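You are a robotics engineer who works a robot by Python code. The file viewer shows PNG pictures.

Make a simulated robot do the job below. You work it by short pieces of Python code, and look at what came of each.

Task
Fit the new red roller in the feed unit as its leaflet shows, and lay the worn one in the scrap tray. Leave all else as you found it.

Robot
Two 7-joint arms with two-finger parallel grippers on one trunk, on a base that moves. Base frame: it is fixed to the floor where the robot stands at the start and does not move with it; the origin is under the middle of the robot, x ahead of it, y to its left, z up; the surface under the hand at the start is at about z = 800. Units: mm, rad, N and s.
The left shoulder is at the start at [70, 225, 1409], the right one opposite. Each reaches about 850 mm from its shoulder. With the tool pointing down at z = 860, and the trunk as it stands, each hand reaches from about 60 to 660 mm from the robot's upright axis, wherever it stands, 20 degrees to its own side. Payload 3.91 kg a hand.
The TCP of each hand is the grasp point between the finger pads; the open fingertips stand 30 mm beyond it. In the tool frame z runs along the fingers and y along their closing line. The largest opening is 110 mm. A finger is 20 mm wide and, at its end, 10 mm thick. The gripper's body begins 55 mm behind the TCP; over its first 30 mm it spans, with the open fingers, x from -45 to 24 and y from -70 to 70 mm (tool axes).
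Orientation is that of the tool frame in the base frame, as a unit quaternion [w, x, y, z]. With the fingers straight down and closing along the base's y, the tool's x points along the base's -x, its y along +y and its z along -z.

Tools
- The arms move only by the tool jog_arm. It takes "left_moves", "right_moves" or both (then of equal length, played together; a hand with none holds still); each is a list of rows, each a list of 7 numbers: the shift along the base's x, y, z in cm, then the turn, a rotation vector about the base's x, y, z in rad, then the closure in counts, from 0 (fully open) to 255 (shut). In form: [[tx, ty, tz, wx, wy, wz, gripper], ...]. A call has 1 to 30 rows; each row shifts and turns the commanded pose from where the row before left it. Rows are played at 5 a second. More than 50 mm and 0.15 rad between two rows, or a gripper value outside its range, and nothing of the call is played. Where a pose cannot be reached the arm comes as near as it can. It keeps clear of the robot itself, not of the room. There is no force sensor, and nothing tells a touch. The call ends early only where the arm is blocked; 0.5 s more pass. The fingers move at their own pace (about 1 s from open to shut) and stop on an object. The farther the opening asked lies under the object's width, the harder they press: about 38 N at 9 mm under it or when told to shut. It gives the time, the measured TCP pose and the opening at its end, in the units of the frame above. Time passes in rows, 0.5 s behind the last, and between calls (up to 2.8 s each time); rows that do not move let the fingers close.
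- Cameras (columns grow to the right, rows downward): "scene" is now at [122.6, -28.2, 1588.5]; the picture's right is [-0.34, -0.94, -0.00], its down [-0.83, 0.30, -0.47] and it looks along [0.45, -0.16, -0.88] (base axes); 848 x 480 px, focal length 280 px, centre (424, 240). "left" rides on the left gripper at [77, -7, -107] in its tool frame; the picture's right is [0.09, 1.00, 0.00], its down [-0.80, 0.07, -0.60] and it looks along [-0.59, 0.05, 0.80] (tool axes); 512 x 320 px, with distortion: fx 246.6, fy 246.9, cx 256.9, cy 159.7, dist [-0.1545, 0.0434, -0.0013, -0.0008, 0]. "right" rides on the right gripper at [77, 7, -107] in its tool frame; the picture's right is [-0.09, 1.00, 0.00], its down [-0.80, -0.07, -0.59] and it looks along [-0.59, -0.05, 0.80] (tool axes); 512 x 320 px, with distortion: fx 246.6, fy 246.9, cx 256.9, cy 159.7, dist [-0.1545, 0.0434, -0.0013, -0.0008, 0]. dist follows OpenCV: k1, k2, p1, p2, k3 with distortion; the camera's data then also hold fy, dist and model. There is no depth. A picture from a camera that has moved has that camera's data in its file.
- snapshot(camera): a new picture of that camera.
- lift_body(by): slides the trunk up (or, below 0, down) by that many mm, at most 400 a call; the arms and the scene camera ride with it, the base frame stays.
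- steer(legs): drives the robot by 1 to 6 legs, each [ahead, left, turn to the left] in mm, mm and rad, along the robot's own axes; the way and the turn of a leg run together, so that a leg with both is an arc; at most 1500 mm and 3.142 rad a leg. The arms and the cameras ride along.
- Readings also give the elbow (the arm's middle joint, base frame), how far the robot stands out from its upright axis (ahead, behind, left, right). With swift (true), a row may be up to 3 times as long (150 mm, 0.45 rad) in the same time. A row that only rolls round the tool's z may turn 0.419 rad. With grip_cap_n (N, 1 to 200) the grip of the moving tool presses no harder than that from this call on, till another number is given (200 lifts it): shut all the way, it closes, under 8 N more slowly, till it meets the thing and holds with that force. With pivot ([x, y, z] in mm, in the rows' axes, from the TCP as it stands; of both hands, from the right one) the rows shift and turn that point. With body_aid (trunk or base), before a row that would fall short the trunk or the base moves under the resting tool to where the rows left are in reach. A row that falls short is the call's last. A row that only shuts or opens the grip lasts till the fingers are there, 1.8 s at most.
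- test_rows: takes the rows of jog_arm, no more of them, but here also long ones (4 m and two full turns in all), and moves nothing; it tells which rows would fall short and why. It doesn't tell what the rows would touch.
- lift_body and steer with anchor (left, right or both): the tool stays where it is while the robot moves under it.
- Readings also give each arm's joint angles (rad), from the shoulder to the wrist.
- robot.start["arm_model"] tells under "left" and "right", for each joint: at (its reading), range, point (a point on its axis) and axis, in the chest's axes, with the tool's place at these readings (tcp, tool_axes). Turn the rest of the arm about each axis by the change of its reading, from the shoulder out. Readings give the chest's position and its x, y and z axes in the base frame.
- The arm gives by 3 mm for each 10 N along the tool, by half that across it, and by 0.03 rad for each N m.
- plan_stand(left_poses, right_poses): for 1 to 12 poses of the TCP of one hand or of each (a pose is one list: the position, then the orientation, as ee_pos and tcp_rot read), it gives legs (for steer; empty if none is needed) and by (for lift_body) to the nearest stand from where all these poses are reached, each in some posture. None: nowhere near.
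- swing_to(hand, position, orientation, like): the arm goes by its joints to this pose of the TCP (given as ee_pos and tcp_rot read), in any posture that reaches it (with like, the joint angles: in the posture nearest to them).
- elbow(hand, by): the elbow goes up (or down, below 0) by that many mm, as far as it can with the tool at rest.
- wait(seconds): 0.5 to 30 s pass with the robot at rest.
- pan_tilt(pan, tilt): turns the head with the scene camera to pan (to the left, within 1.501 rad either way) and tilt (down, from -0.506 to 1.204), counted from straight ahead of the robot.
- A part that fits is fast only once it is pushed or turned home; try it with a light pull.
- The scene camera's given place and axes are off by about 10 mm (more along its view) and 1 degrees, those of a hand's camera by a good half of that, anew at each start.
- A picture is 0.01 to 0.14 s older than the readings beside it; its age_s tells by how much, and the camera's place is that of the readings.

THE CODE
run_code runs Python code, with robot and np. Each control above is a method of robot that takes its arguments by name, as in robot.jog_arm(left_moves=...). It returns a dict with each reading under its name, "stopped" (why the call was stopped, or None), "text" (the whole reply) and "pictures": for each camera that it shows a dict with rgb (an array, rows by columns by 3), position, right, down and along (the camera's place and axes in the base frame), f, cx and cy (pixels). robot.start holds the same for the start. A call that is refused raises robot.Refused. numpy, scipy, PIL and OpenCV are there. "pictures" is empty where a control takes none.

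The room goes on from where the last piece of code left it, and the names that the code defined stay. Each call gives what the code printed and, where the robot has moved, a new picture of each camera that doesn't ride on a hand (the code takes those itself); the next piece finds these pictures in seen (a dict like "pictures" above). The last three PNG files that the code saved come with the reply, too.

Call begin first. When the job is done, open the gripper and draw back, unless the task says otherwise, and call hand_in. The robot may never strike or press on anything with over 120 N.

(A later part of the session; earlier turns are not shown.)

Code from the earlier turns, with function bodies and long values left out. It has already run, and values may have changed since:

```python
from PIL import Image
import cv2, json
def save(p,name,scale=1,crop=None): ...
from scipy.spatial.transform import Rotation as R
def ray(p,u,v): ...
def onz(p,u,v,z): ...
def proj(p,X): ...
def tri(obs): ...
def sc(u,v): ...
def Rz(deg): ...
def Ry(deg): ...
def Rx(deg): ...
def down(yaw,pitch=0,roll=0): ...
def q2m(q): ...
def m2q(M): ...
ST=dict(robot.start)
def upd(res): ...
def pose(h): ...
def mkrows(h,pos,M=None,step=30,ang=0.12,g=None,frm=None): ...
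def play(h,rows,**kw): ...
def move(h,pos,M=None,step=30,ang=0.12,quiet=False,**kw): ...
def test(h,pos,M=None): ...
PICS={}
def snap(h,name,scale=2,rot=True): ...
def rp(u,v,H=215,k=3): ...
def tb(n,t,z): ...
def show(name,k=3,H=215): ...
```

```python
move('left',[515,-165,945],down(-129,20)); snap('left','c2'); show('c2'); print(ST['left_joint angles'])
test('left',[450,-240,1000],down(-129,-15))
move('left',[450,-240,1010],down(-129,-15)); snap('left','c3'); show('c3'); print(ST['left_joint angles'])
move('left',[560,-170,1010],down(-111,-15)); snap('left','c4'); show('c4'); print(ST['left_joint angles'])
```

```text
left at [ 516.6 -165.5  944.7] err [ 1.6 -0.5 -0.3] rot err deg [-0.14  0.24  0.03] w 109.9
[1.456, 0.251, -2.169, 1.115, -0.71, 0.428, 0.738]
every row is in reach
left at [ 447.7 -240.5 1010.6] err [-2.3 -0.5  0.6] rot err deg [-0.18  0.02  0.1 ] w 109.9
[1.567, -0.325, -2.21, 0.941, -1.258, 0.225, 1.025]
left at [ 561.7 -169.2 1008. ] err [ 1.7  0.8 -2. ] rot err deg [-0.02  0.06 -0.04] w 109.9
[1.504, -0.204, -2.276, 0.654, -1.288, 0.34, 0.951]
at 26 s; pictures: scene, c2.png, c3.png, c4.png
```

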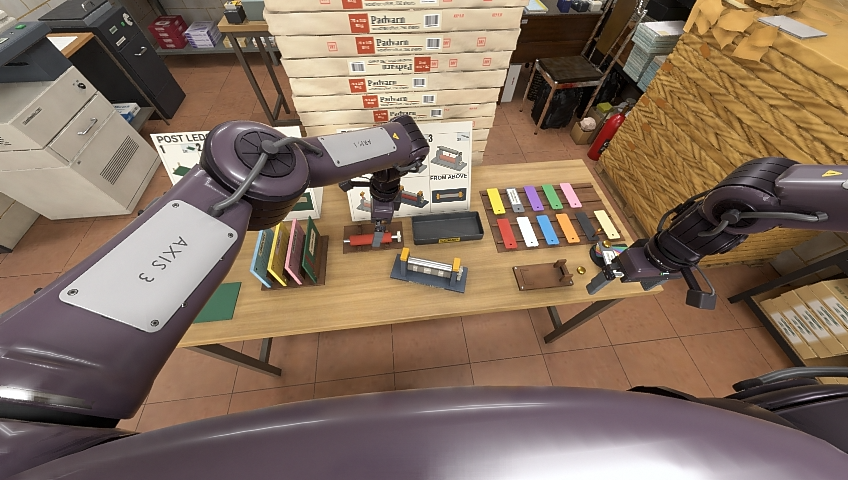

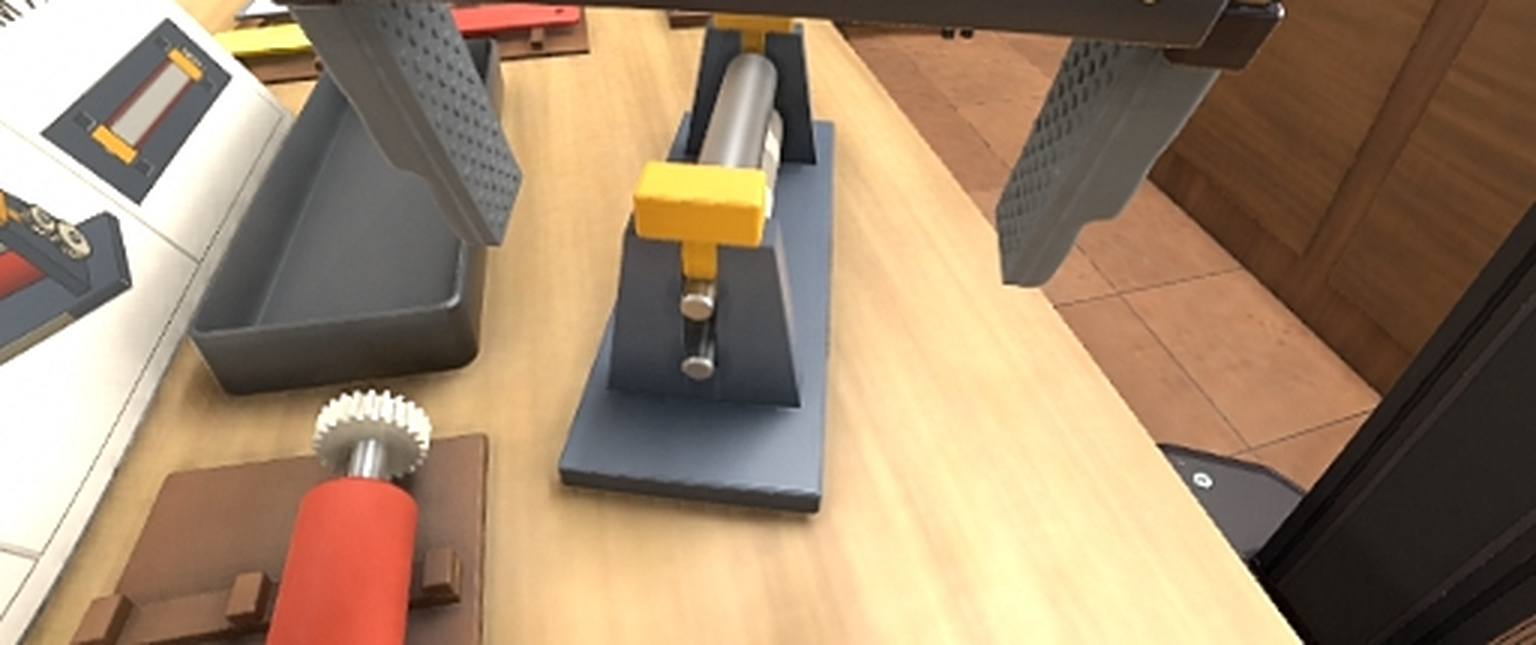

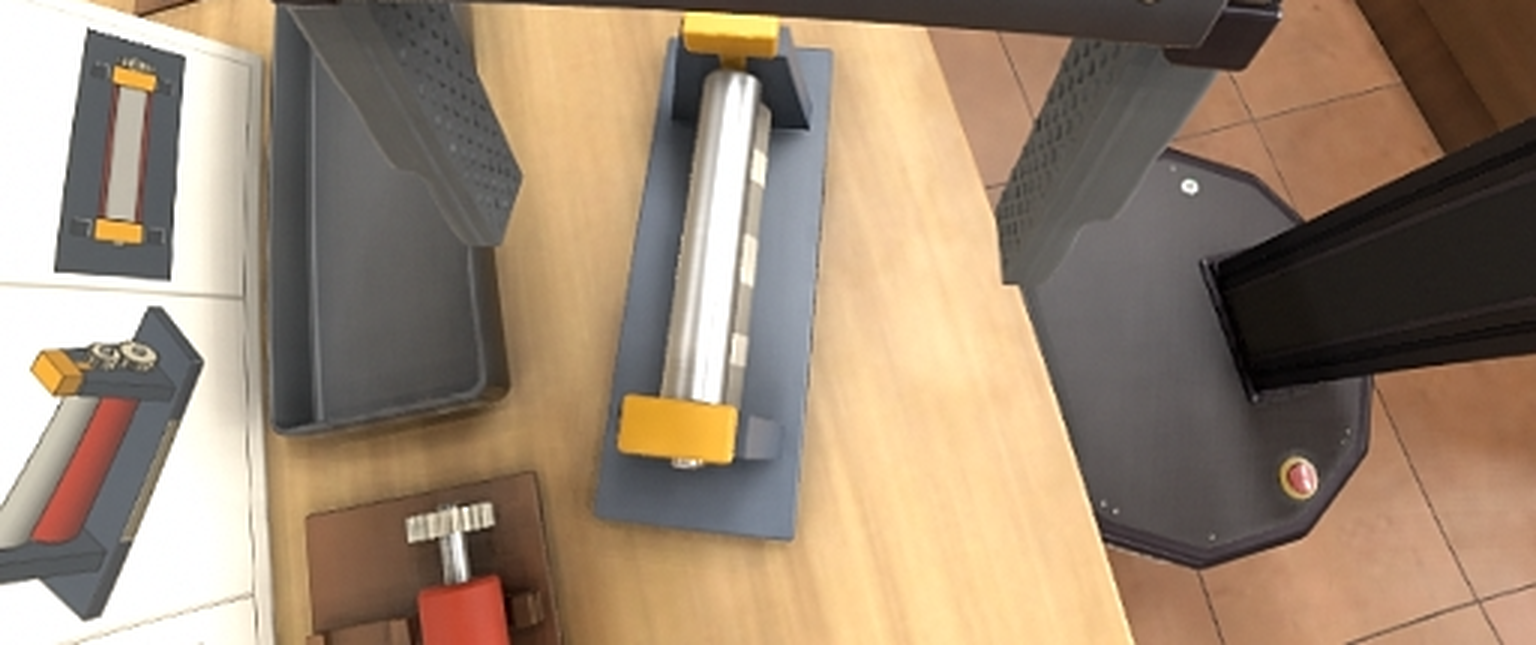

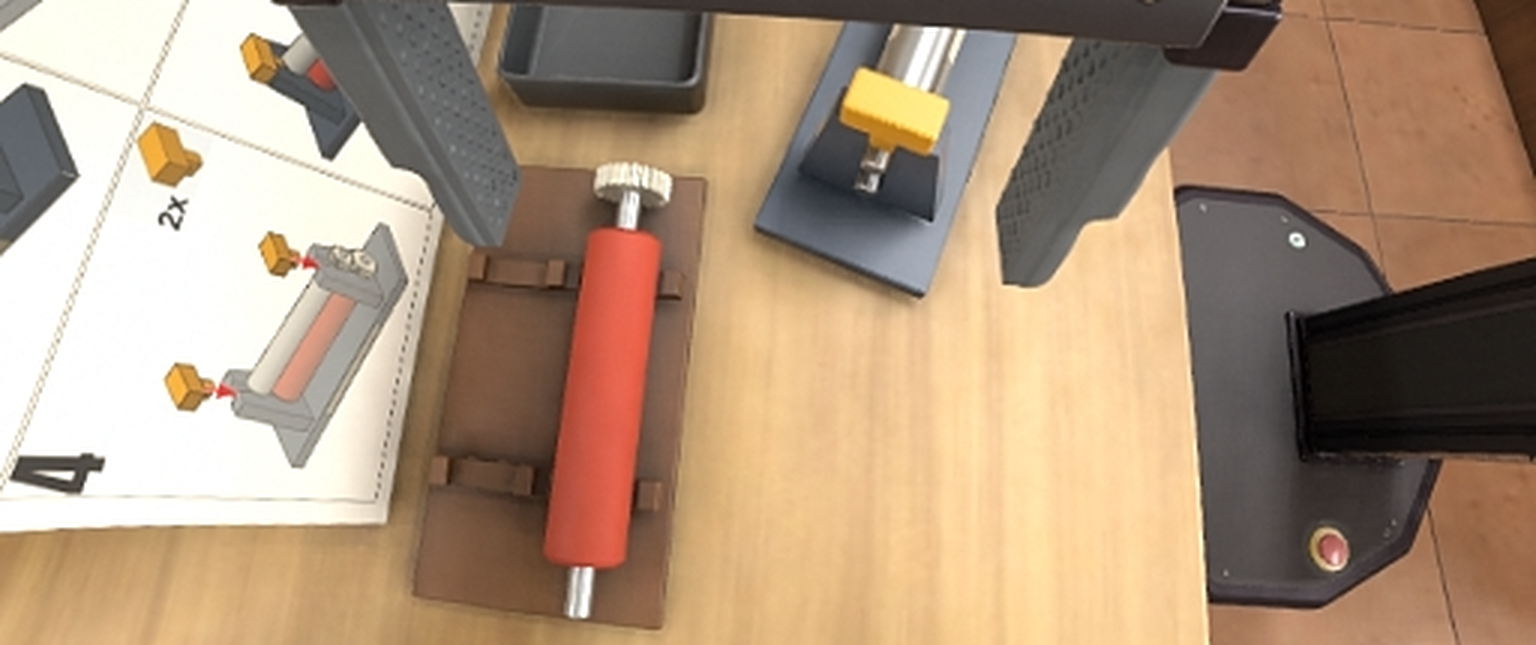

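```python
from scipy.optimize import least_squares
OBS={
'FL':dict(b1=(502,464),b2=(482,421),b0=(708,575),c1=(801,478),c2=(821,495),c3=(794,540),c4=(923,293)),
'FR':dict(b1=(1120,527),b2=(1147,476),c1=(830,33),c2=(834,122),c3=(833,49)),
'BL':dict(b0=(793,381),c1=(579,455),c2=(560,467),c3=(595,514),c4=(754,226)),
'RFL':dict(b0=(424,297),b1=(193,293),b2=(168,276),c4=(663,627)),
'RFR':dict(b0=(849,333),c1=(513,415),c2=(486,435),c3=(534,472),c4=(706,178)),
'RBR':dict(b0=(851,142),b1=(589,54),b2=(589,86),c1=(252,463),c2=(166,473),c3=(306,516),a4=(780,522),a2=(751,594)),
'RBL':dict(b1=(235,119),b2=(236,131),c4=(414,594),a4=(262,454),a2=(370,543)),
'LB':dict(b0=(238,511),b1=(9,563)),
'LB2':dict(b0=(379,164),b1=(133,188),b2=(121,186)),
'hole':dict(b1=(1297,126),b2=(1262,138)),
'leafBL':dict(a2=(436,525),a3=(173,617),a4=(352,434),b0=(542,98),c4=(387,521),b2=(291,107)),
'leafX':dict(a2=(717,287),a3=(509,320),a4=(735,115),c4=(143,104)),
'leafX2':dict(a2=(700,543),a3=(493,631),a4=(708,457),b0=(800,99),c4=(432,208)),
}
RAW={k:{n:rp(*uv) for n,uv in v.items()} for k,v in OBS.items()}
RAW['FL']['a1']=(580/2-.5,211/2-.5); RAW['FR']['a1']=(300/2-.5,108/2-.5)
CAL={'left':np.zeros(6),'right':np.zeros(6)}
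def corr(p,c):
    C=np.stack([p['right'],p['down'],p['along']],1)
    U,_,Vt=np.linalg.svd(C);C=U@Vt
    C2=C@R.from_rotvec(c[:3]).as_matrix()
    q=dict(p); q['position']=p['position']+C@c[3:6]; q['right'],q['down'],q['along']=C2.T
    return q
def BA(RAW,h='left',verbose=True):
    keys=list(RAW)
    X0=[tri([(PICS[n],*uv) for n,uv in RAW[k].items()])[0] for k in keys]
    def res(x):
        out=[]
        cams={}
        for i,k in enumerate(keys):
            for n,uv in RAW[k].items():
                if n not in cams: cams[n]=corr(PICS[n],x[:6])
                out+=list(proj(cams[n],x[6+3*i:9+3*i])[0]-uv)
        return np.array(out+list(x[:3]/0.02)+list(x[3:6]/8))
    s=least_squares(res,np.concatenate([np.zeros(6)]+X0),loss='soft_l1',x_scale=np.r_[[.01]*3,[1]*(3+3*len(keys))])
    r=res(s.x);j=0
    cov=np.linalg.inv(s.jac.T@s.jac)*np.mean(r**2)
    print('cal',np.degrees(s.x[:3]),s.x[3:6],'sd',np.degrees(np.sqrt(np.diag(cov))[:3]),np.sqrt(np.diag(cov))[3:6],'rms',np.sqrt(np.mean(r[:-6]**2)))
    P={}
    for i,k in enumerate(keys):
        P[k]=s.x[6+3*i:9+3*i]; n=len(RAW[k])
        if verbose: print(k,P[k],dict(zip(RAW[k],np.round(np.linalg.norm(r[j:j+2*n].reshape(-1,2),axis=1),1).tolist())))
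        j+=2*n
    return s.x[:6],P
CAL['left'],P=BA(RAW)
```

```text
cal [ 0.66 -0.6   0.22] [ -0.56  -1.61 -10.09] sd [0.12 0.1  0.09] [0.68 0.85 0.49] rms 0.4947129108040494
FL [ 492.23 -158.94  814.1 ] {'b1': 1.0, 'b2': 1.0, 'b0': 0.7, 'c1': 0.4, 'c2': 0.5, 'c3': 0.4, 'c4': 0.4, 'a1': 2.2}
FR [ 345.53 -332.49  814.17] {'b1': 1.1, 'b2': 0.5, 'c1': 0.4, 'c2': 0.6, 'c3': 0.6, 'a1': 2.0}
BL [ 555.85 -212.44  813.77] {'b0': 0.1, 'c1': 0.2, 'c2': 0.3, 'c3': 0.5, 'c4': 1.1}
RFL [642.12 -58.72 806.85] {'b0': 0.9, 'b1': 1.1, 'b2': 0.9, 'c4': 1.2}
RFR [ 571.58 -243.25  806.17] {'b0': 0.9, 'c1': 0.3, 'c2': 0.2, 'c3': 0.3, 'c4': 0.2}
RBR [ 672.44 -282.5   806.14] {'b0': 0.2, 'b1': 0.4, 'b2': 0.7, 'c1': 0.4, 'c2': 1.1, 'c3': 0.4, 'a4': 0.4, 'a2': 0.4}
RBL [743.63 -96.94 805.74] {'b1': 0.7, 'b2': 0.2, 'c4': 0.6, 'a4': 0.4, 'a2': 0.5}
LB [564.62  27.14 804.41] {'b0': 0.2, 'b1': 0.1}
LB2 [732.97 -35.66 803.08] {'b0': 0.0, 'b1': 0.2, 'b2': 0.2}
hole [ 417.62 -566.87  812.65] {'b1': 0.2, 'b2': 0.2}
leafBL [ 750.97 -129.17  805.48] {'a2': 1.0, 'a3': 1.1, 'a4': 0.5, 'b0': 0.2, 'c4': 0.5, 'b2': 0.5}
leafX [ 766.04 -286.4   925.64] {'a2': 0.4, 'a3': 0.8, 'a4': 0.7, 'c4': 0.4}
leafX2 [ 703.52 -263.94  812.85] {'a2': 0.5, 'a3': 0.7, 'a4': 0.4, 'b0': 0.3, 'c4': 0.3}
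at 26 s; pictures: none, as the robot has not moved
```

```python
def cam(n):
    p=PICS[n]; return corr(p,CAL[p.get('hand','left')])
UY=-40.15; UO=np.array([450.7,-272.5,0])
def ub(n,t,z): return UO+Rz(UY)@np.array([n,t,z],float)
def bu(X): return Rz(-UY)@(np.array(X)-UO)
def T(**kw):
    X,e=tri([(cam(n),*rp(*uv)) for n,uv in kw.items()]); return X,e
def TU(name,**kw):
    X,e=T(**kw); print(name,'unit',bu(X),'base',X,e); return X
for k in ['FL','FR','BL']: print(k,bu(P[k]))
TU('plugL top back inner',c2=(648,161),c3=(623,395),c1=(626,234),b1=(619,218),b2=(627,121),b0=(922,411))
TU('plugL top front inner',c2=(765,169),c3=(738,405),c1=(745,241),b1=(602,322),b2=(601,197))
TU('plugL top back outer',c2=(635,195),c3=(617,450),c1=(619,280),b1=(563,215),b2=(572,118),b0=(866,392))
TU('plugL top front outer',c2=(767,204),c3=(735,463),c1=(743,288),b1=(537,317),b2=(541,192))
TU('plugL bottom front outer',c2=(762,247),c1=(740,314),b2=(547,228),b1=(545,341))
TU('plugR top front inner',b1=(1062,366),c3=(779,20))
TU('plugR top back inner',b1=(1058,263),b0=(1369,583),c3=(684,16))
TU('plugR bot front inner',b1=(1054,389),c3=(775,57),b2=(1062,266),c2=(793,31))
TU('upper axle end',c2=(696,305),c1=(685,350),c4=(874,170))
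TU('lower axle end',c2=(697,367),c1=(690,374),c4=(866,186))
TU('postL front outer foot',c2=(801,407),c1=(787,390),b1=(588,455),b2=(575,411),b0=(799,591),c4=(934,221))
TU('postL front inner foot',b1=(623,458),b2=(614,414),b0=(831,604))
TU('postL back outer foot',c2=(608,389),c1=(613,374),c4=(799,172))
TU('postR front inner foot',b1=(999,498),b2=(1014,445),c1=(810,96),c2=(817,164),c3=(811,129))
TU('postR front outer foot',b1=(1033,500),b2=(1052,447))
TU('postL top front outer',b1=(551,349),b2=(553,240))
TU('postL top front inner',b1=(594,350),b2=(599,243))
TU('new axle end',b1=(186,213),b2=(177,191),c4=(577,613),b0=(437,221),a4=(58,590))
TU('base bottom FL',b2=(486,436),c2=(818,513))
```

```text
FL [-41.48 113.58 814.1 ]
FR [ -41.71 -113.67  814.17]
BL [ 41.65 113.71 813.77]
plugL top back inner unit [ 18.22  67.   901.93] base [ 507.83 -233.03  901.93] [0.7, 1.0, 0.4, 0.7, 1.1, 0.1]
plugL top front inner unit [-17.    65.57 901.5 ] base [ 479.98 -211.42  901.5 ] [0.5, 0.3, 0.5, 1.4, 1.4]
plugL top back outer unit [ 17.16  84.03 902.68] base [ 518.   -219.34  902.68] [0.2, 1.3, 1.5, 1.0, 1.5, 0.3]
plugL top front outer unit [-18.5   82.91 902.96] base [ 490.02 -197.2   902.96] [0.5, 0.4, 1.4, 1.4, 1.3]
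plugL bottom front outer unit [-18.22  83.9  888.02] base [ 490.87 -196.62  888.02] [0.2, 1.1, 0.9, 0.8]
plugR top front inner unit [-19.31 -60.92 916.25] base [ 396.66 -306.62  916.25] [3.1, 3.1]
plugR top back inner unit [ 17.92 -67.7  902.17] base [ 420.75 -335.8   902.17] [1.8, 1.6, 3.4]
plugR bot front inner unit [-17.21 -65.82 887.82] base [ 395.11 -311.72  887.82] [0.2, 1.3, 0.8, 1.0]
upper axle end unit [ -0.13  88.9  868.17] base [ 507.93 -204.46  868.17] [0.4, 0.5, 0.7]
lower axle end unit [  1.02  85.43 836.87] base [ 506.56 -207.86  836.87] [0.3, 0.5, 0.8]
postL front outer foot unit [-33.87  81.47 816.32] base [ 477.35 -188.39  816.32] [0.4, 0.3, 1.1, 1.6, 1.4, 0.7]
postL front inner foot unit [-32.32  69.15 812.65] base [ 470.58 -198.8   812.65] [1.0, 0.5, 1.0]
postL back outer foot unit [ 32.86  83.41 818.16] base [ 529.6  -229.94  818.16] [0.3, 1.2, 1.1]
postR front inner foot unit [-33.51 -68.1  815.95] base [ 381.17 -302.94  815.95] [0.5, 0.4, 0.5, 0.7, 0.6]
postR front outer foot unit [-32.83 -81.86 814.16] base [ 372.83 -313.9   814.16] [0.0, 0.0]
postL top front outer unit [-18.29  83.82 881.88] base [ 490.77 -196.64  881.88] [0.6, 0.6]
postL top front inner unit [-16.27  70.64 880.28] base [ 483.81 -208.01  880.28] [0.9, 0.9]
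new axle end unit [ 37.51 290.49 830.63] base [666.68 -74.65 830.63] [1.3, 0.6, 1.2, 0.9, 1.9]
base bottom FL unit [-42.06 113.95 804.2 ] base [ 492.02 -158.28  804.2 ] [0.8, 0.8]
at 26 s; pictures: none, as the robot has not moved
```

```python
_snap=snap
def snap(h,name,k=3):
    p=robot.snapshot(camera=h)['pictures'][h]; PICS[name]=p; p['hand']=h
    if h!='scene':
        p['tcp']=pose(h); show(name,k)
    return p
move('left',tb(560,120,1040),down(-111,0))
test('right',ub(0,-150,1040),down(UY+90,0))
```

```text
left at [ 566.1  -86.6 1041.4] err [0.29 2.06 1.4 ] rot err deg [-0.03 -0.16  0.13] w 109.9
every row is in reach
at 28 s; pictures: scene
```

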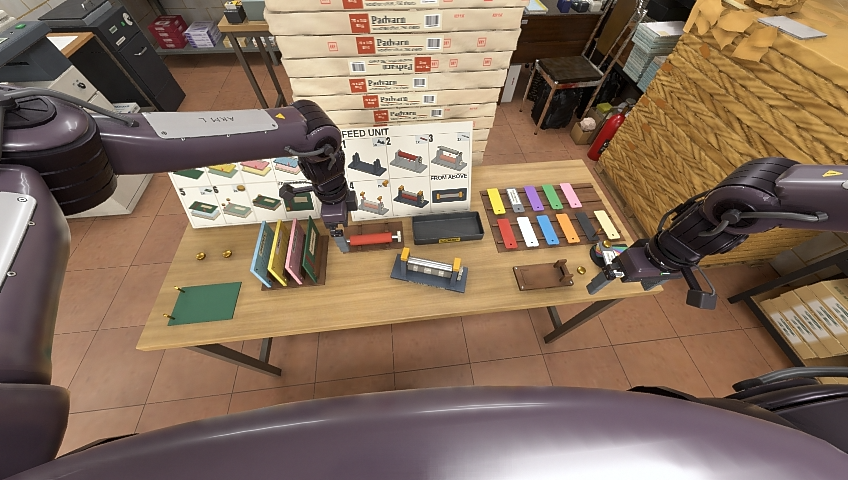

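```python
move('right',ub(0,-150,1040),down(UY+90,0)); snap('right','d1'); print(ST['right_joint angles'])
move('right',ub(0,-140,945),down(UY+90,22)); snap('right','d2'); print(ST['right_joint angles'])
move('right',ub(0,-40,1000),down(UY+90,-10)); snap('right','d3'); print(ST['right_joint angles'])
```

```text
right at [ 354.8 -383.  1040. ] err [0.82 4.15 0.  ] rot err deg [ 0.16  0.2  -0.05] w 110.2
[1.52, 0.763, -1.916, 1.665, -1.194, -0.072, 1.197]
right at [ 359.6 -381.2  945.7] err [-0.83 -1.69  0.7 ] rot err deg [-0.48 -0.32 -0.33] w 110.2
[1.227, 0.908, -1.885, 1.553, -0.668, 0.028, 0.897]
right at [ 424.7 -303.  1000.2] err [-0.21  0.07  0.2 ] rot err deg [ 0.59  0.26 -0.17] w 110.2
[1.442, 0.257, -1.925, 1.229, -1.326, -0.031, 1.302]
at 37 s; pictures: scene, d1.png, d2.png, d3.png
```

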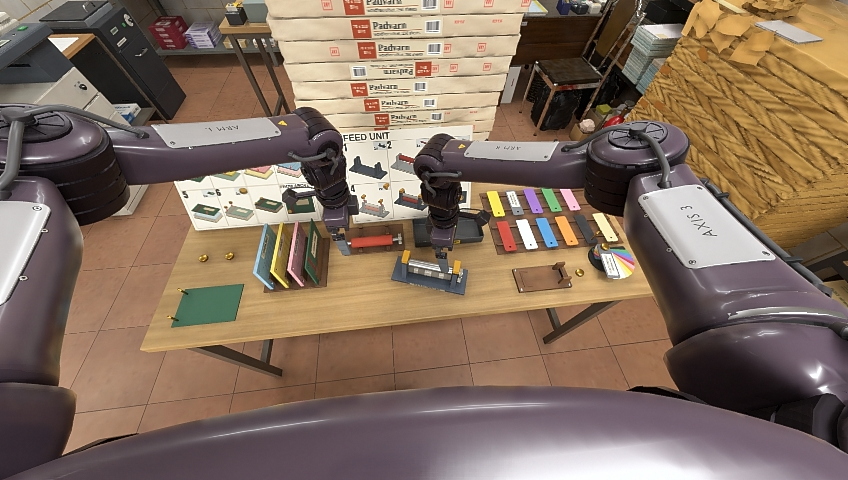

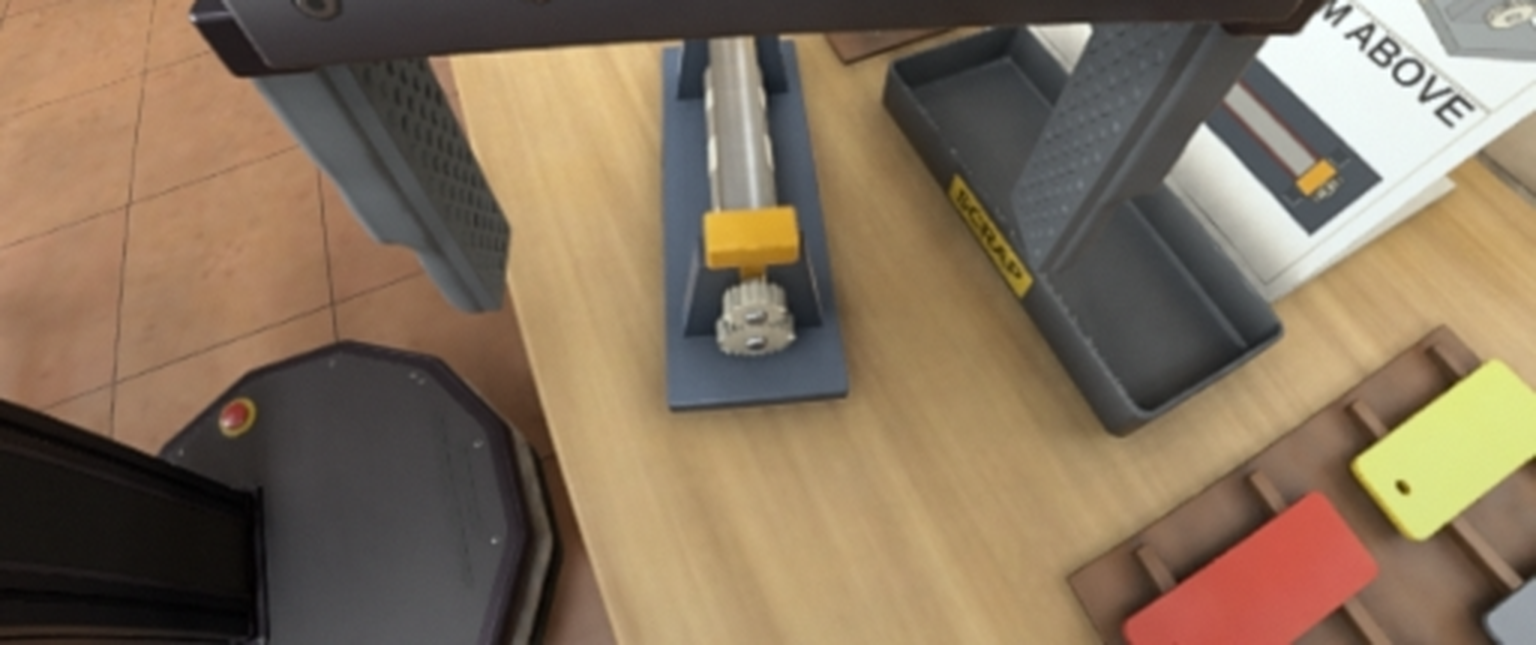

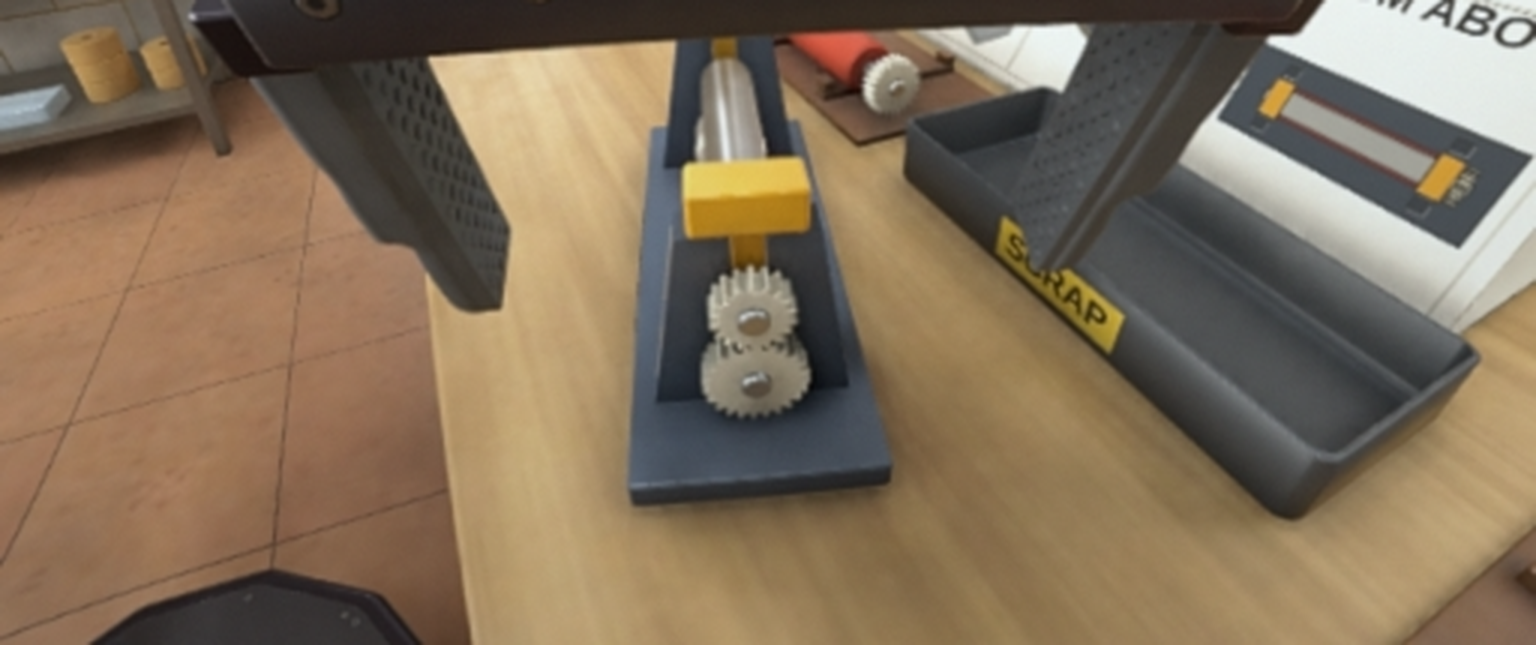

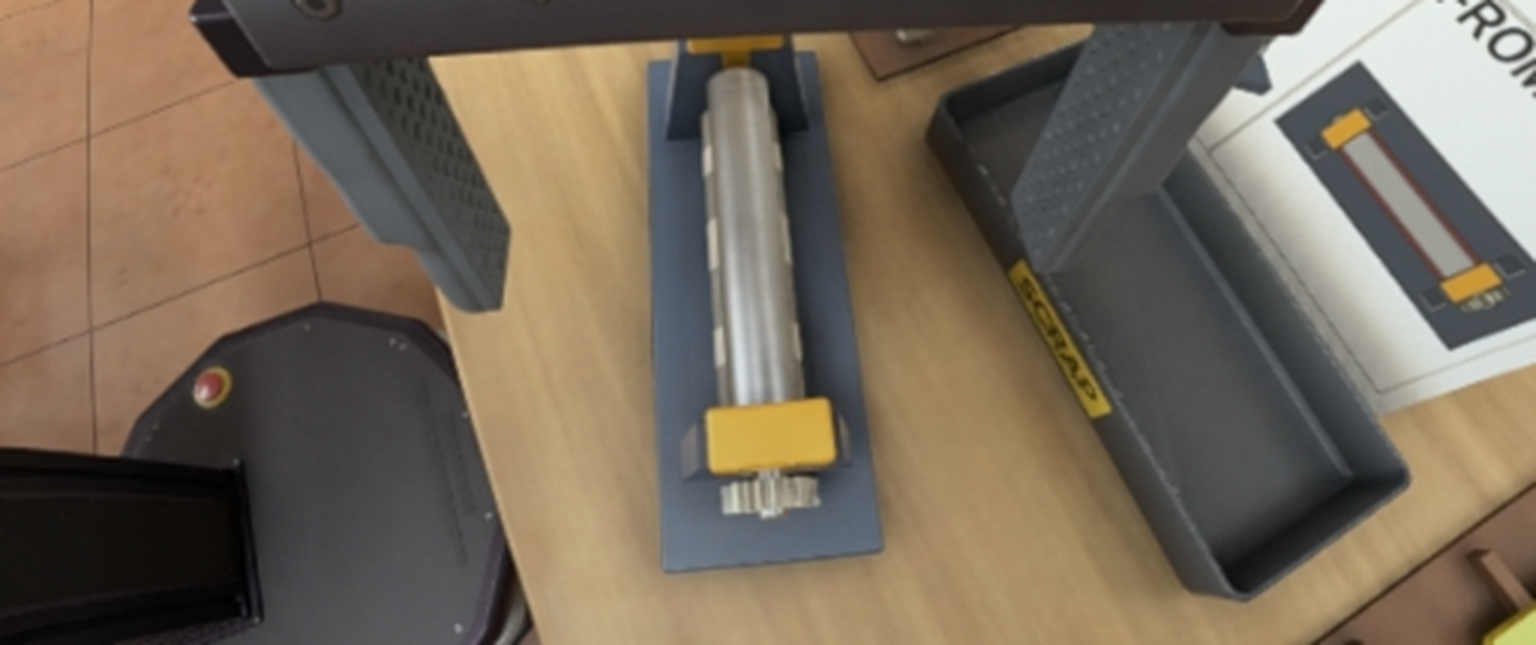

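```python
test('right',ub(-30,-30,1000),down(-20,0))
move('right',ub(-30,-30,1000),down(-20,0)); snap('right','d4'); print(ST['right_joint angles'])
test('right',[530,-400,1000],down(69,-10))
move('right',[530,-400,1000],down(69,-10)); snap('right','d5'); print(ST['right_joint angles'])
```

```text
every row is in reach
right at [ 407.8 -277.1  998.7] err [-0.63 -1.01 -1.3 ] rot err deg [0.04 0.23 0.3 ] w 110.2
[1.351, 0.426, -1.768, 1.456, -1.264, -0.169, 2.539]
every row is in reach
right at [ 535.5 -400.8 1000.1] err [ 5.5 -0.8  0.1] rot err deg [ 0.14  0.25 -0.21] w 110.2
[1.401, -0.155, -2.525, 0.314, -1.124, 0.642, 0.677]
at 44 s; pictures: scene, d4.png, d5.png
```

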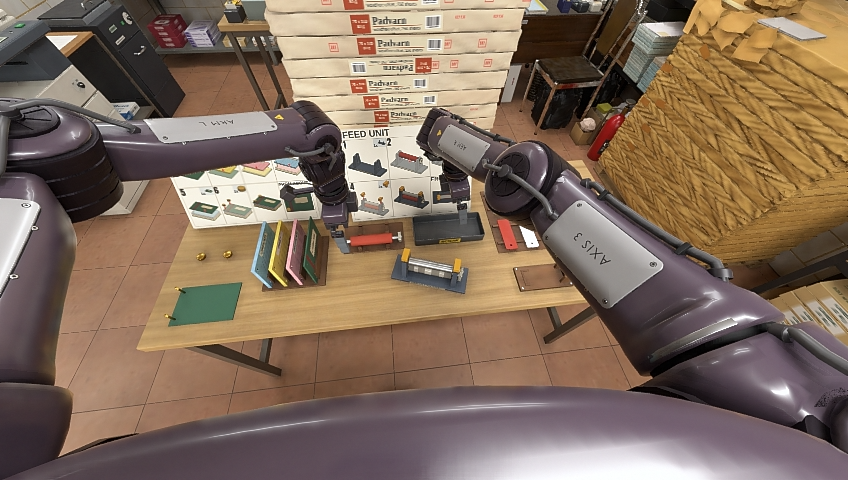

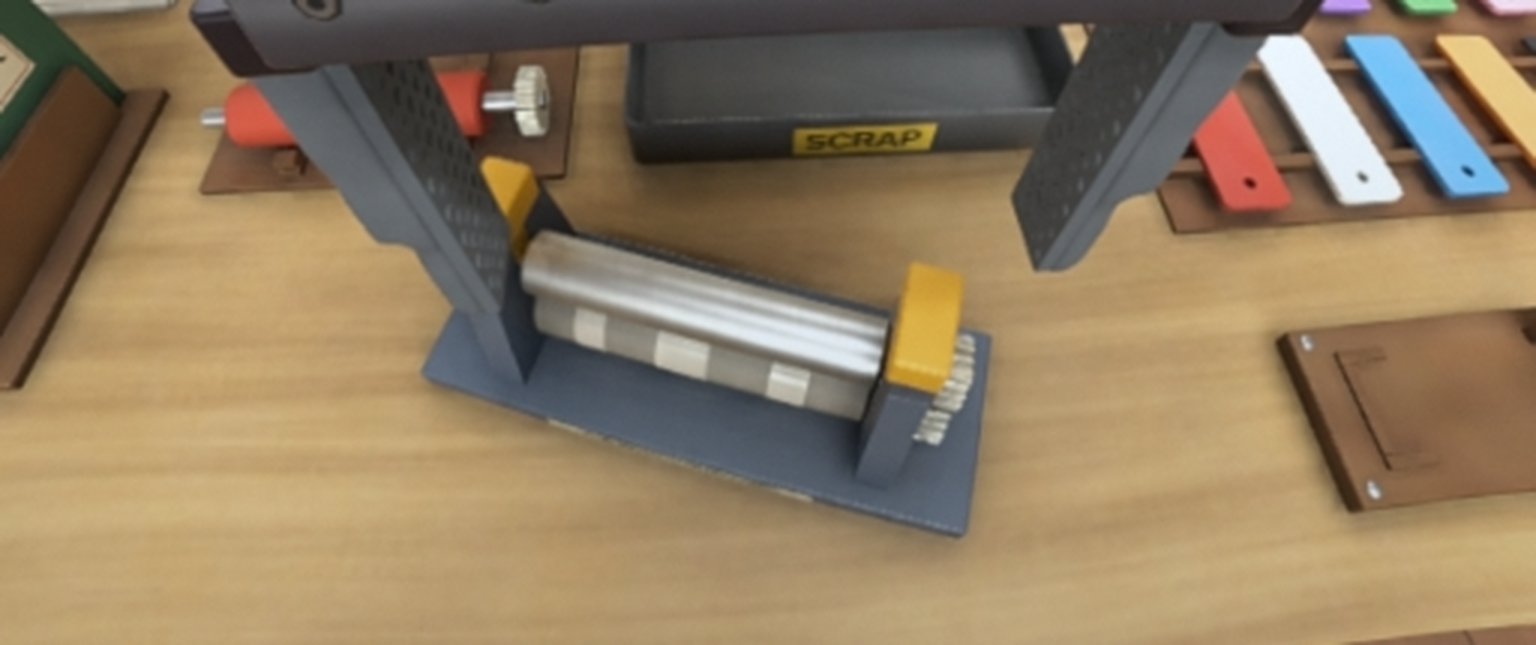

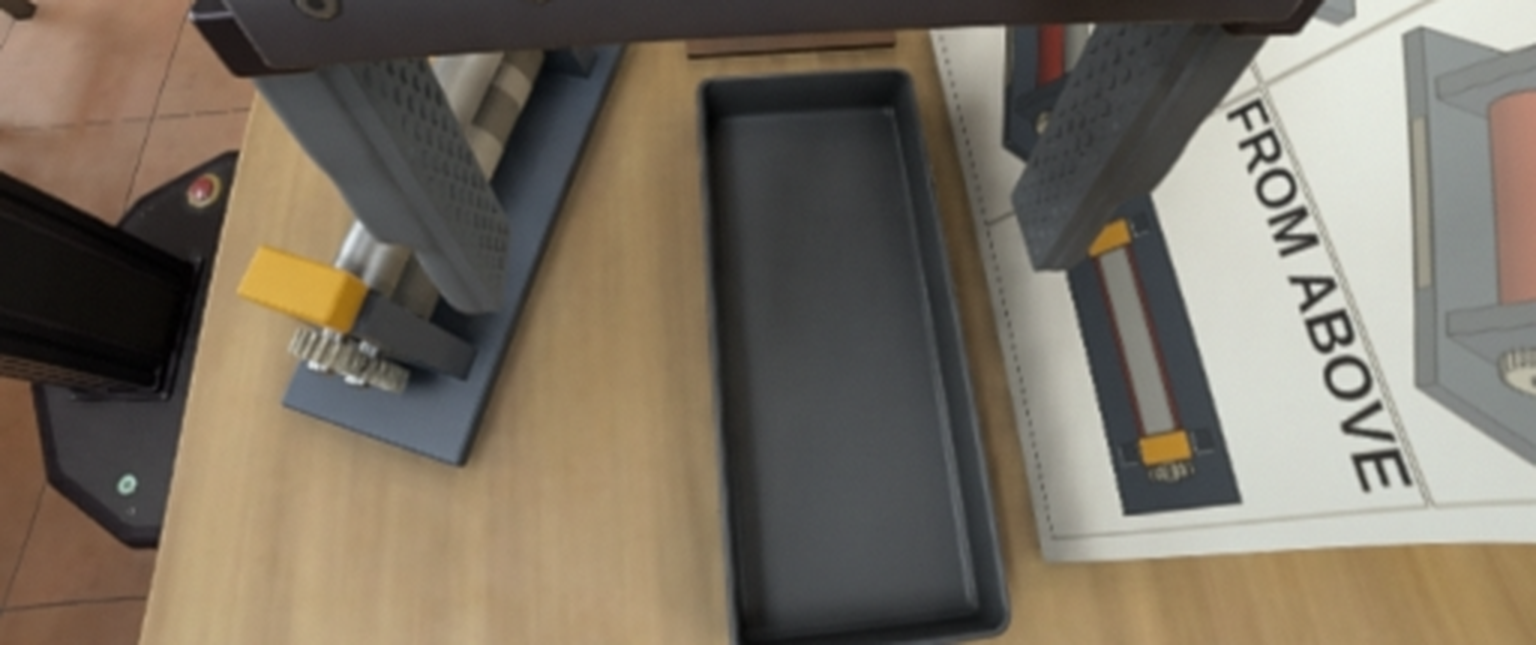

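```python
for n,p in PICS.items(): p.setdefault('hand','left')
ADD={'FR':dict(d1=(669,404),d2=(630,488),d3=(662,571),d4=(966,534),d5=(282,404)),
'BR':dict(d1=(848,392),d2=(892,466),d3=(883,550),d4=(992,334),d5=(461,464),c3=(668,41)),
'FL':dict(d1=(663,47),d2=(652,128),d3=(648,61),d4=(421,373)),
'BL':dict(d1=(794,41),d2=(799,120),d3=(817,51)),
'RFR':dict(d1=(845,62),d2=(858,141),d3=(880,78),d4=(565,175),d5=(688,56)),
'RFL':dict(d4=(200,191)),'RBR':dict(d5=(895,44)),'hole':dict(d4=(1250,183)),'LB2':dict(d4=(167,91)),
'pic1':dict(d1=(1311,236),d2=(1460,248),d3=(1451,351),d5=(1124,515),c1=(128,-12),a3=(1105,563),a4=(1372,395),c3=(90,29),c2=(190,18)),
'pic2':dict(d1=(1382,179),d2=(1531,155),d5=(1241,502),a3=(1105,459),a4=(1368,283),c3=(186,55),c2=(232,75)),
'pic3':dict(d3=(1362,61),a3=(834,458),a4=(1086,270),c1=(154,203),c2=(139,202),c3=(170,281)),
}
del ADD['pic1']['c1']
# corners of the FROM ABOVE picture: keep only those whose identity is sure
ADD['pic1']=dict(d1=(1311,236),d2=(1460,248),d3=(1451,351),d5=(1124,515),a3=(1105,563),a4=(1372,395),c3=(186,55),c2=(232,75))
ADD['pic2']=dict(d1=(1382,179),d2=(1531,155),d5=(1241,502),a3=(1105,459),a4=(1368,283),c3=(90,29),c2=(190,18))
ADD['pic3']=dict(d3=(1362,61),a3=(834,458),a4=(1086,270),c1=(42,163),c2=(41,131),c3=(55,271))
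for k,v in ADD.items():
    RAW.setdefault(k,{}).update({n:rp(*uv) for n,uv in v.items()})
def BA2(RAW,verbose=True):
    keys=list(RAW)
    X0=[tri([(cam(n),*uv) for n,uv in RAW[k].items()])[0] for k in keys]
    def res(x):
        out=[];cams={}
        for i,k in enumerate(keys):
            for n,uv in RAW[k].items():
                if n not in cams: cams[n]=corr(PICS[n],x[:6] if PICS[n]['hand']=='left' else x[6:12])
                out+=list(proj(cams[n],x[12+3*i:15+3*i])[0]-uv)
        return np.array(out+list(x[:12]/np.array([.02]*3+[10]*3+[.02]*3+[10]*3)))
    s=least_squares(res,np.concatenate([CAL['left'],CAL['right']]+X0),loss='soft_l1',x_scale=np.r_[[.01]*3,[1]*3,[.01]*3,[1]*(3+3*len(keys))])
    r=res(s.x);j=0
    sd=np.sqrt(np.diag(np.linalg.inv(s.jac.T@s.jac)*np.mean(r**2)))
    for o in (0,6): print('cal',np.degrees(s.x[o:o+3]),s.x[o+3:o+6],'sd',np.degrees(sd[o:o+3]),sd[o+3:o+6])
    print('rms',np.sqrt(np.mean(r[:-12]**2)))
    P={}
    for i,k in enumerate(keys):
        P[k]=s.x[12+3*i:15+3*i]; n=len(RAW[k])
        if verbose: print(k,P[k],dict(zip(RAW[k],np.round(np.linalg.norm(r[j:j+2*n].reshape(-1,2),axis=1),1).tolist())))
        j+=2*n
    CAL['left']=s.x[:6];CAL['right']=s.x[6:12]
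    return P
P=BA2(RAW)
for k in ['FL','FR','BL','BR']: print(k,bu(P[k]))
```

```text
cal [ 0.55 -0.41  0.21] [-1.4  -2.61 -9.5 ] sd [0.13 0.1  0.07] [0.67 0.88 0.47]
cal [ 0.55 -0.57 -0.68] [ 3.59  2.34 -0.13] sd [0.21 0.12 0.1 ] [0.9  1.37 0.68]
rms 0.6878809580378945
FL [ 492.15 -158.82  813.65] {'b1': 0.9, 'b2': 1.1, 'b0': 0.8, 'c1': 0.4, 'c2': 0.6, 'c3': 0.5, 'c4': 0.7, 'a1': 2.1, 'd1': 0.7, 'd2': 0.5, 'd3': 0.3, 'd4': 0.1}
FR [ 345.88 -332.8   813.1 ] {'b1': 0.9, 'b2': 0.5, 'c1': 0.6, 'c2': 0.9, 'c3': 0.6, 'a1': 2.1, 'd1': 0.3, 'd2': 0.7, 'd3': 0.2, 'd4': 0.8, 'd5': 0.4}
BL [ 555.9  -212.29  813.26] {'b0': 0.1, 'c1': 0.2, 'c2': 0.4, 'c3': 0.5, 'c4': 1.2, 'd1': 0.4, 'd2': 0.5, 'd3': 1.0}
RFL [642.04 -58.26 805.77] {'b0': 1.0, 'b1': 1.4, 'b2': 0.5, 'c4': 0.9, 'd4': 0.7}
RFR [ 571.67 -243.1   805.52] {'b0': 0.9, 'c1': 0.3, 'c2': 0.2, 'c3': 0.3, 'c4': 0.2, 'd1': 0.5, 'd2': 0.6, 'd3': 0.5, 'd4': 0.5, 'd5': 0.4}
RBR [ 672.29 -281.93  806.32] {'b0': 0.1, 'b1': 0.4, 'b2': 0.8, 'c1': 0.3, 'c2': 0.9, 'c3': 0.3, 'a4': 0.3, 'a2': 0.5, 'd5': 0.6}
RBL [743.93 -96.57 805.11] {'b1': 1.0, 'b2': 0.3, 'c4': 0.6, 'a4': 0.7, 'a2': 0.6}
LB [564.22  27.41 804.02] {'b0': 0.3, 'b1': 0.2}
LB2 [732.02 -35.1  803.32] {'b0': 0.3, 'b1': 0.3, 'b2': 0.2, 'd4': 0.7}
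hole [ 417.67 -558.59  816.69] {'b1': 0.7, 'b2': 0.5, 'd4': 0.7}
leafBL [ 751.41 -128.86  804.72] {'a2': 1.0, 'a3': 0.9, 'a4': 0.7, 'b0': 0.4, 'c4': 0.5, 'b2': 0.7}
leafX [ 766.83 -286.37  924.86] {'a2': 0.5, 'a3': 0.9, 'a4': 0.7, 'c4': 0.4}
leafX2 [ 704.19 -263.99  811.93] {'a2': 0.4, 'a3': 0.6, 'a4': 0.4, 'b0': 0.3, 'c4': 0.3}
BR [ 410.52 -386.36  811.23] {'d1': 0.7, 'd2': 1.1, 'd3': 0.6, 'd4': 1.3, 'd5': 0.9, 'c3': 1.2}
pic1 [ 628.49 -513.73  842.26] {'d1': 0.4, 'd2': 0.7, 'd3': 0.7, 'd5': 1.0, 'a3': 1.2, 'a4': 0.4, 'c3': 0.3, 'c2': 1.0}
pic2 [ 648.63 -520.42  880.84] {'d1': 0.6, 'd2': 0.9, 'd5': 1.3, 'a3': 0.5, 'a4': 0.5, 'c3': 0.7, 'c2': 6.7}
pic3 [ 691.37 -408.68  880.85] {'d3': 0.9, 'a3': 0.3, 'a4': 0.9, 'c1': 0.6, 'c2': 0.9, 'c3': 1.0}
FL [-41.62 113.62 813.65]
FR [ -41.23 -113.68  813.1 ]
BL [ 41.59 113.85 813.26]
BR [  42.71 -112.94  811.23]
at 44 s; pictures: none, as the robot has not moved
```

```python
def box(c,s):
    c=np.array(c,float);s=np.array(s,float)/2
    L=[]
    for ax in range(3):
        o=[i for i in range(3) if i!=ax]
        for a in(-1,1):
            for b in(-1,1):
                p=c.copy();p[o[0]]+=a*s[o[0]];p[o[1]]+=b*s[o[1]]
                q=p.copy();p[ax]-=s[ax];q[ax]+=s[ax];L.append(np.linspace(p,q,12))
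    return L
def circ(n,t,z,r):
    a=np.linspace(0,2*np.pi,40);return [np.stack([n+r*np.cos(a),t+0*a,z+r*np.sin(a)],1)]
def toB(L,f=None): 
    f=f or ub
    return [np.array([f(*x) for x in l]) for l in L]
def overlay(name,L,crop=None,k=6,out=None,col=(0,255,0)):
    p=cam(name);im=np.array(Image.fromarray(p['rgb'][:215]).rotate(180).resize((512*k,215*k),Image.BICUBIC))
    for l in L:
        if ((l-p['position'])@p['along']).min()<10: continue
        uv=proj(p,l);UV=np.stack([(511.5-uv[:,0])*k-.5,(214.5-uv[:,1])*k-.5],1)
        if np.abs(UV).max()>1e4: continue
        cv2.polylines(im,[np.round(UV*16).astype(np.int32)],False,col,1,cv2.LINE_AA,4)
    if crop: 
        a=[int(c*k/3) for c in crop]; im=im[a[1]:a[3],a[0]:a[2]]
    if out: Image.fromarray(im).save(out)
    return im
def unitmodel():
    L=box((0,0,807.5),(83,227,12))
    for s in(-1,1):
        L+=box((0,s*75,894),(36,18,16))
        L+=box((0,s*75,859),(11,13,54))
    L+=circ(0,88,867,5)+circ(0,86,837,5)+circ(0,65,867,13)+circ(0,-65,867,13)+circ(0,65,837,16)+circ(0,-65,837,16)
    return toB(L)
def fingers(name,w=110):
    p0,M=PICS[name]['tcp'];L=[]
    for s in(-1,1): L+=box((0,s*(w/2+5),10),(20,10,40))
    return [p0+l@M.T for l in L]
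im=np.hstack([overlay('c2',unitmodel(),(520,0,880,560)),overlay('d2',unitmodel(),(580,0,940,560))]);Image.fromarray(im).save('o1.png')
overlay('b2',unitmodel()+fingers('b2'),(380,60,1200,520),out='o2.png')
overlay('d3',unitmodel()+fingers('d3'),(380,0,1200,600),out='o3.png')
```

```text
at 44 s; pictures: o1.png, o2.png, o3.png
```

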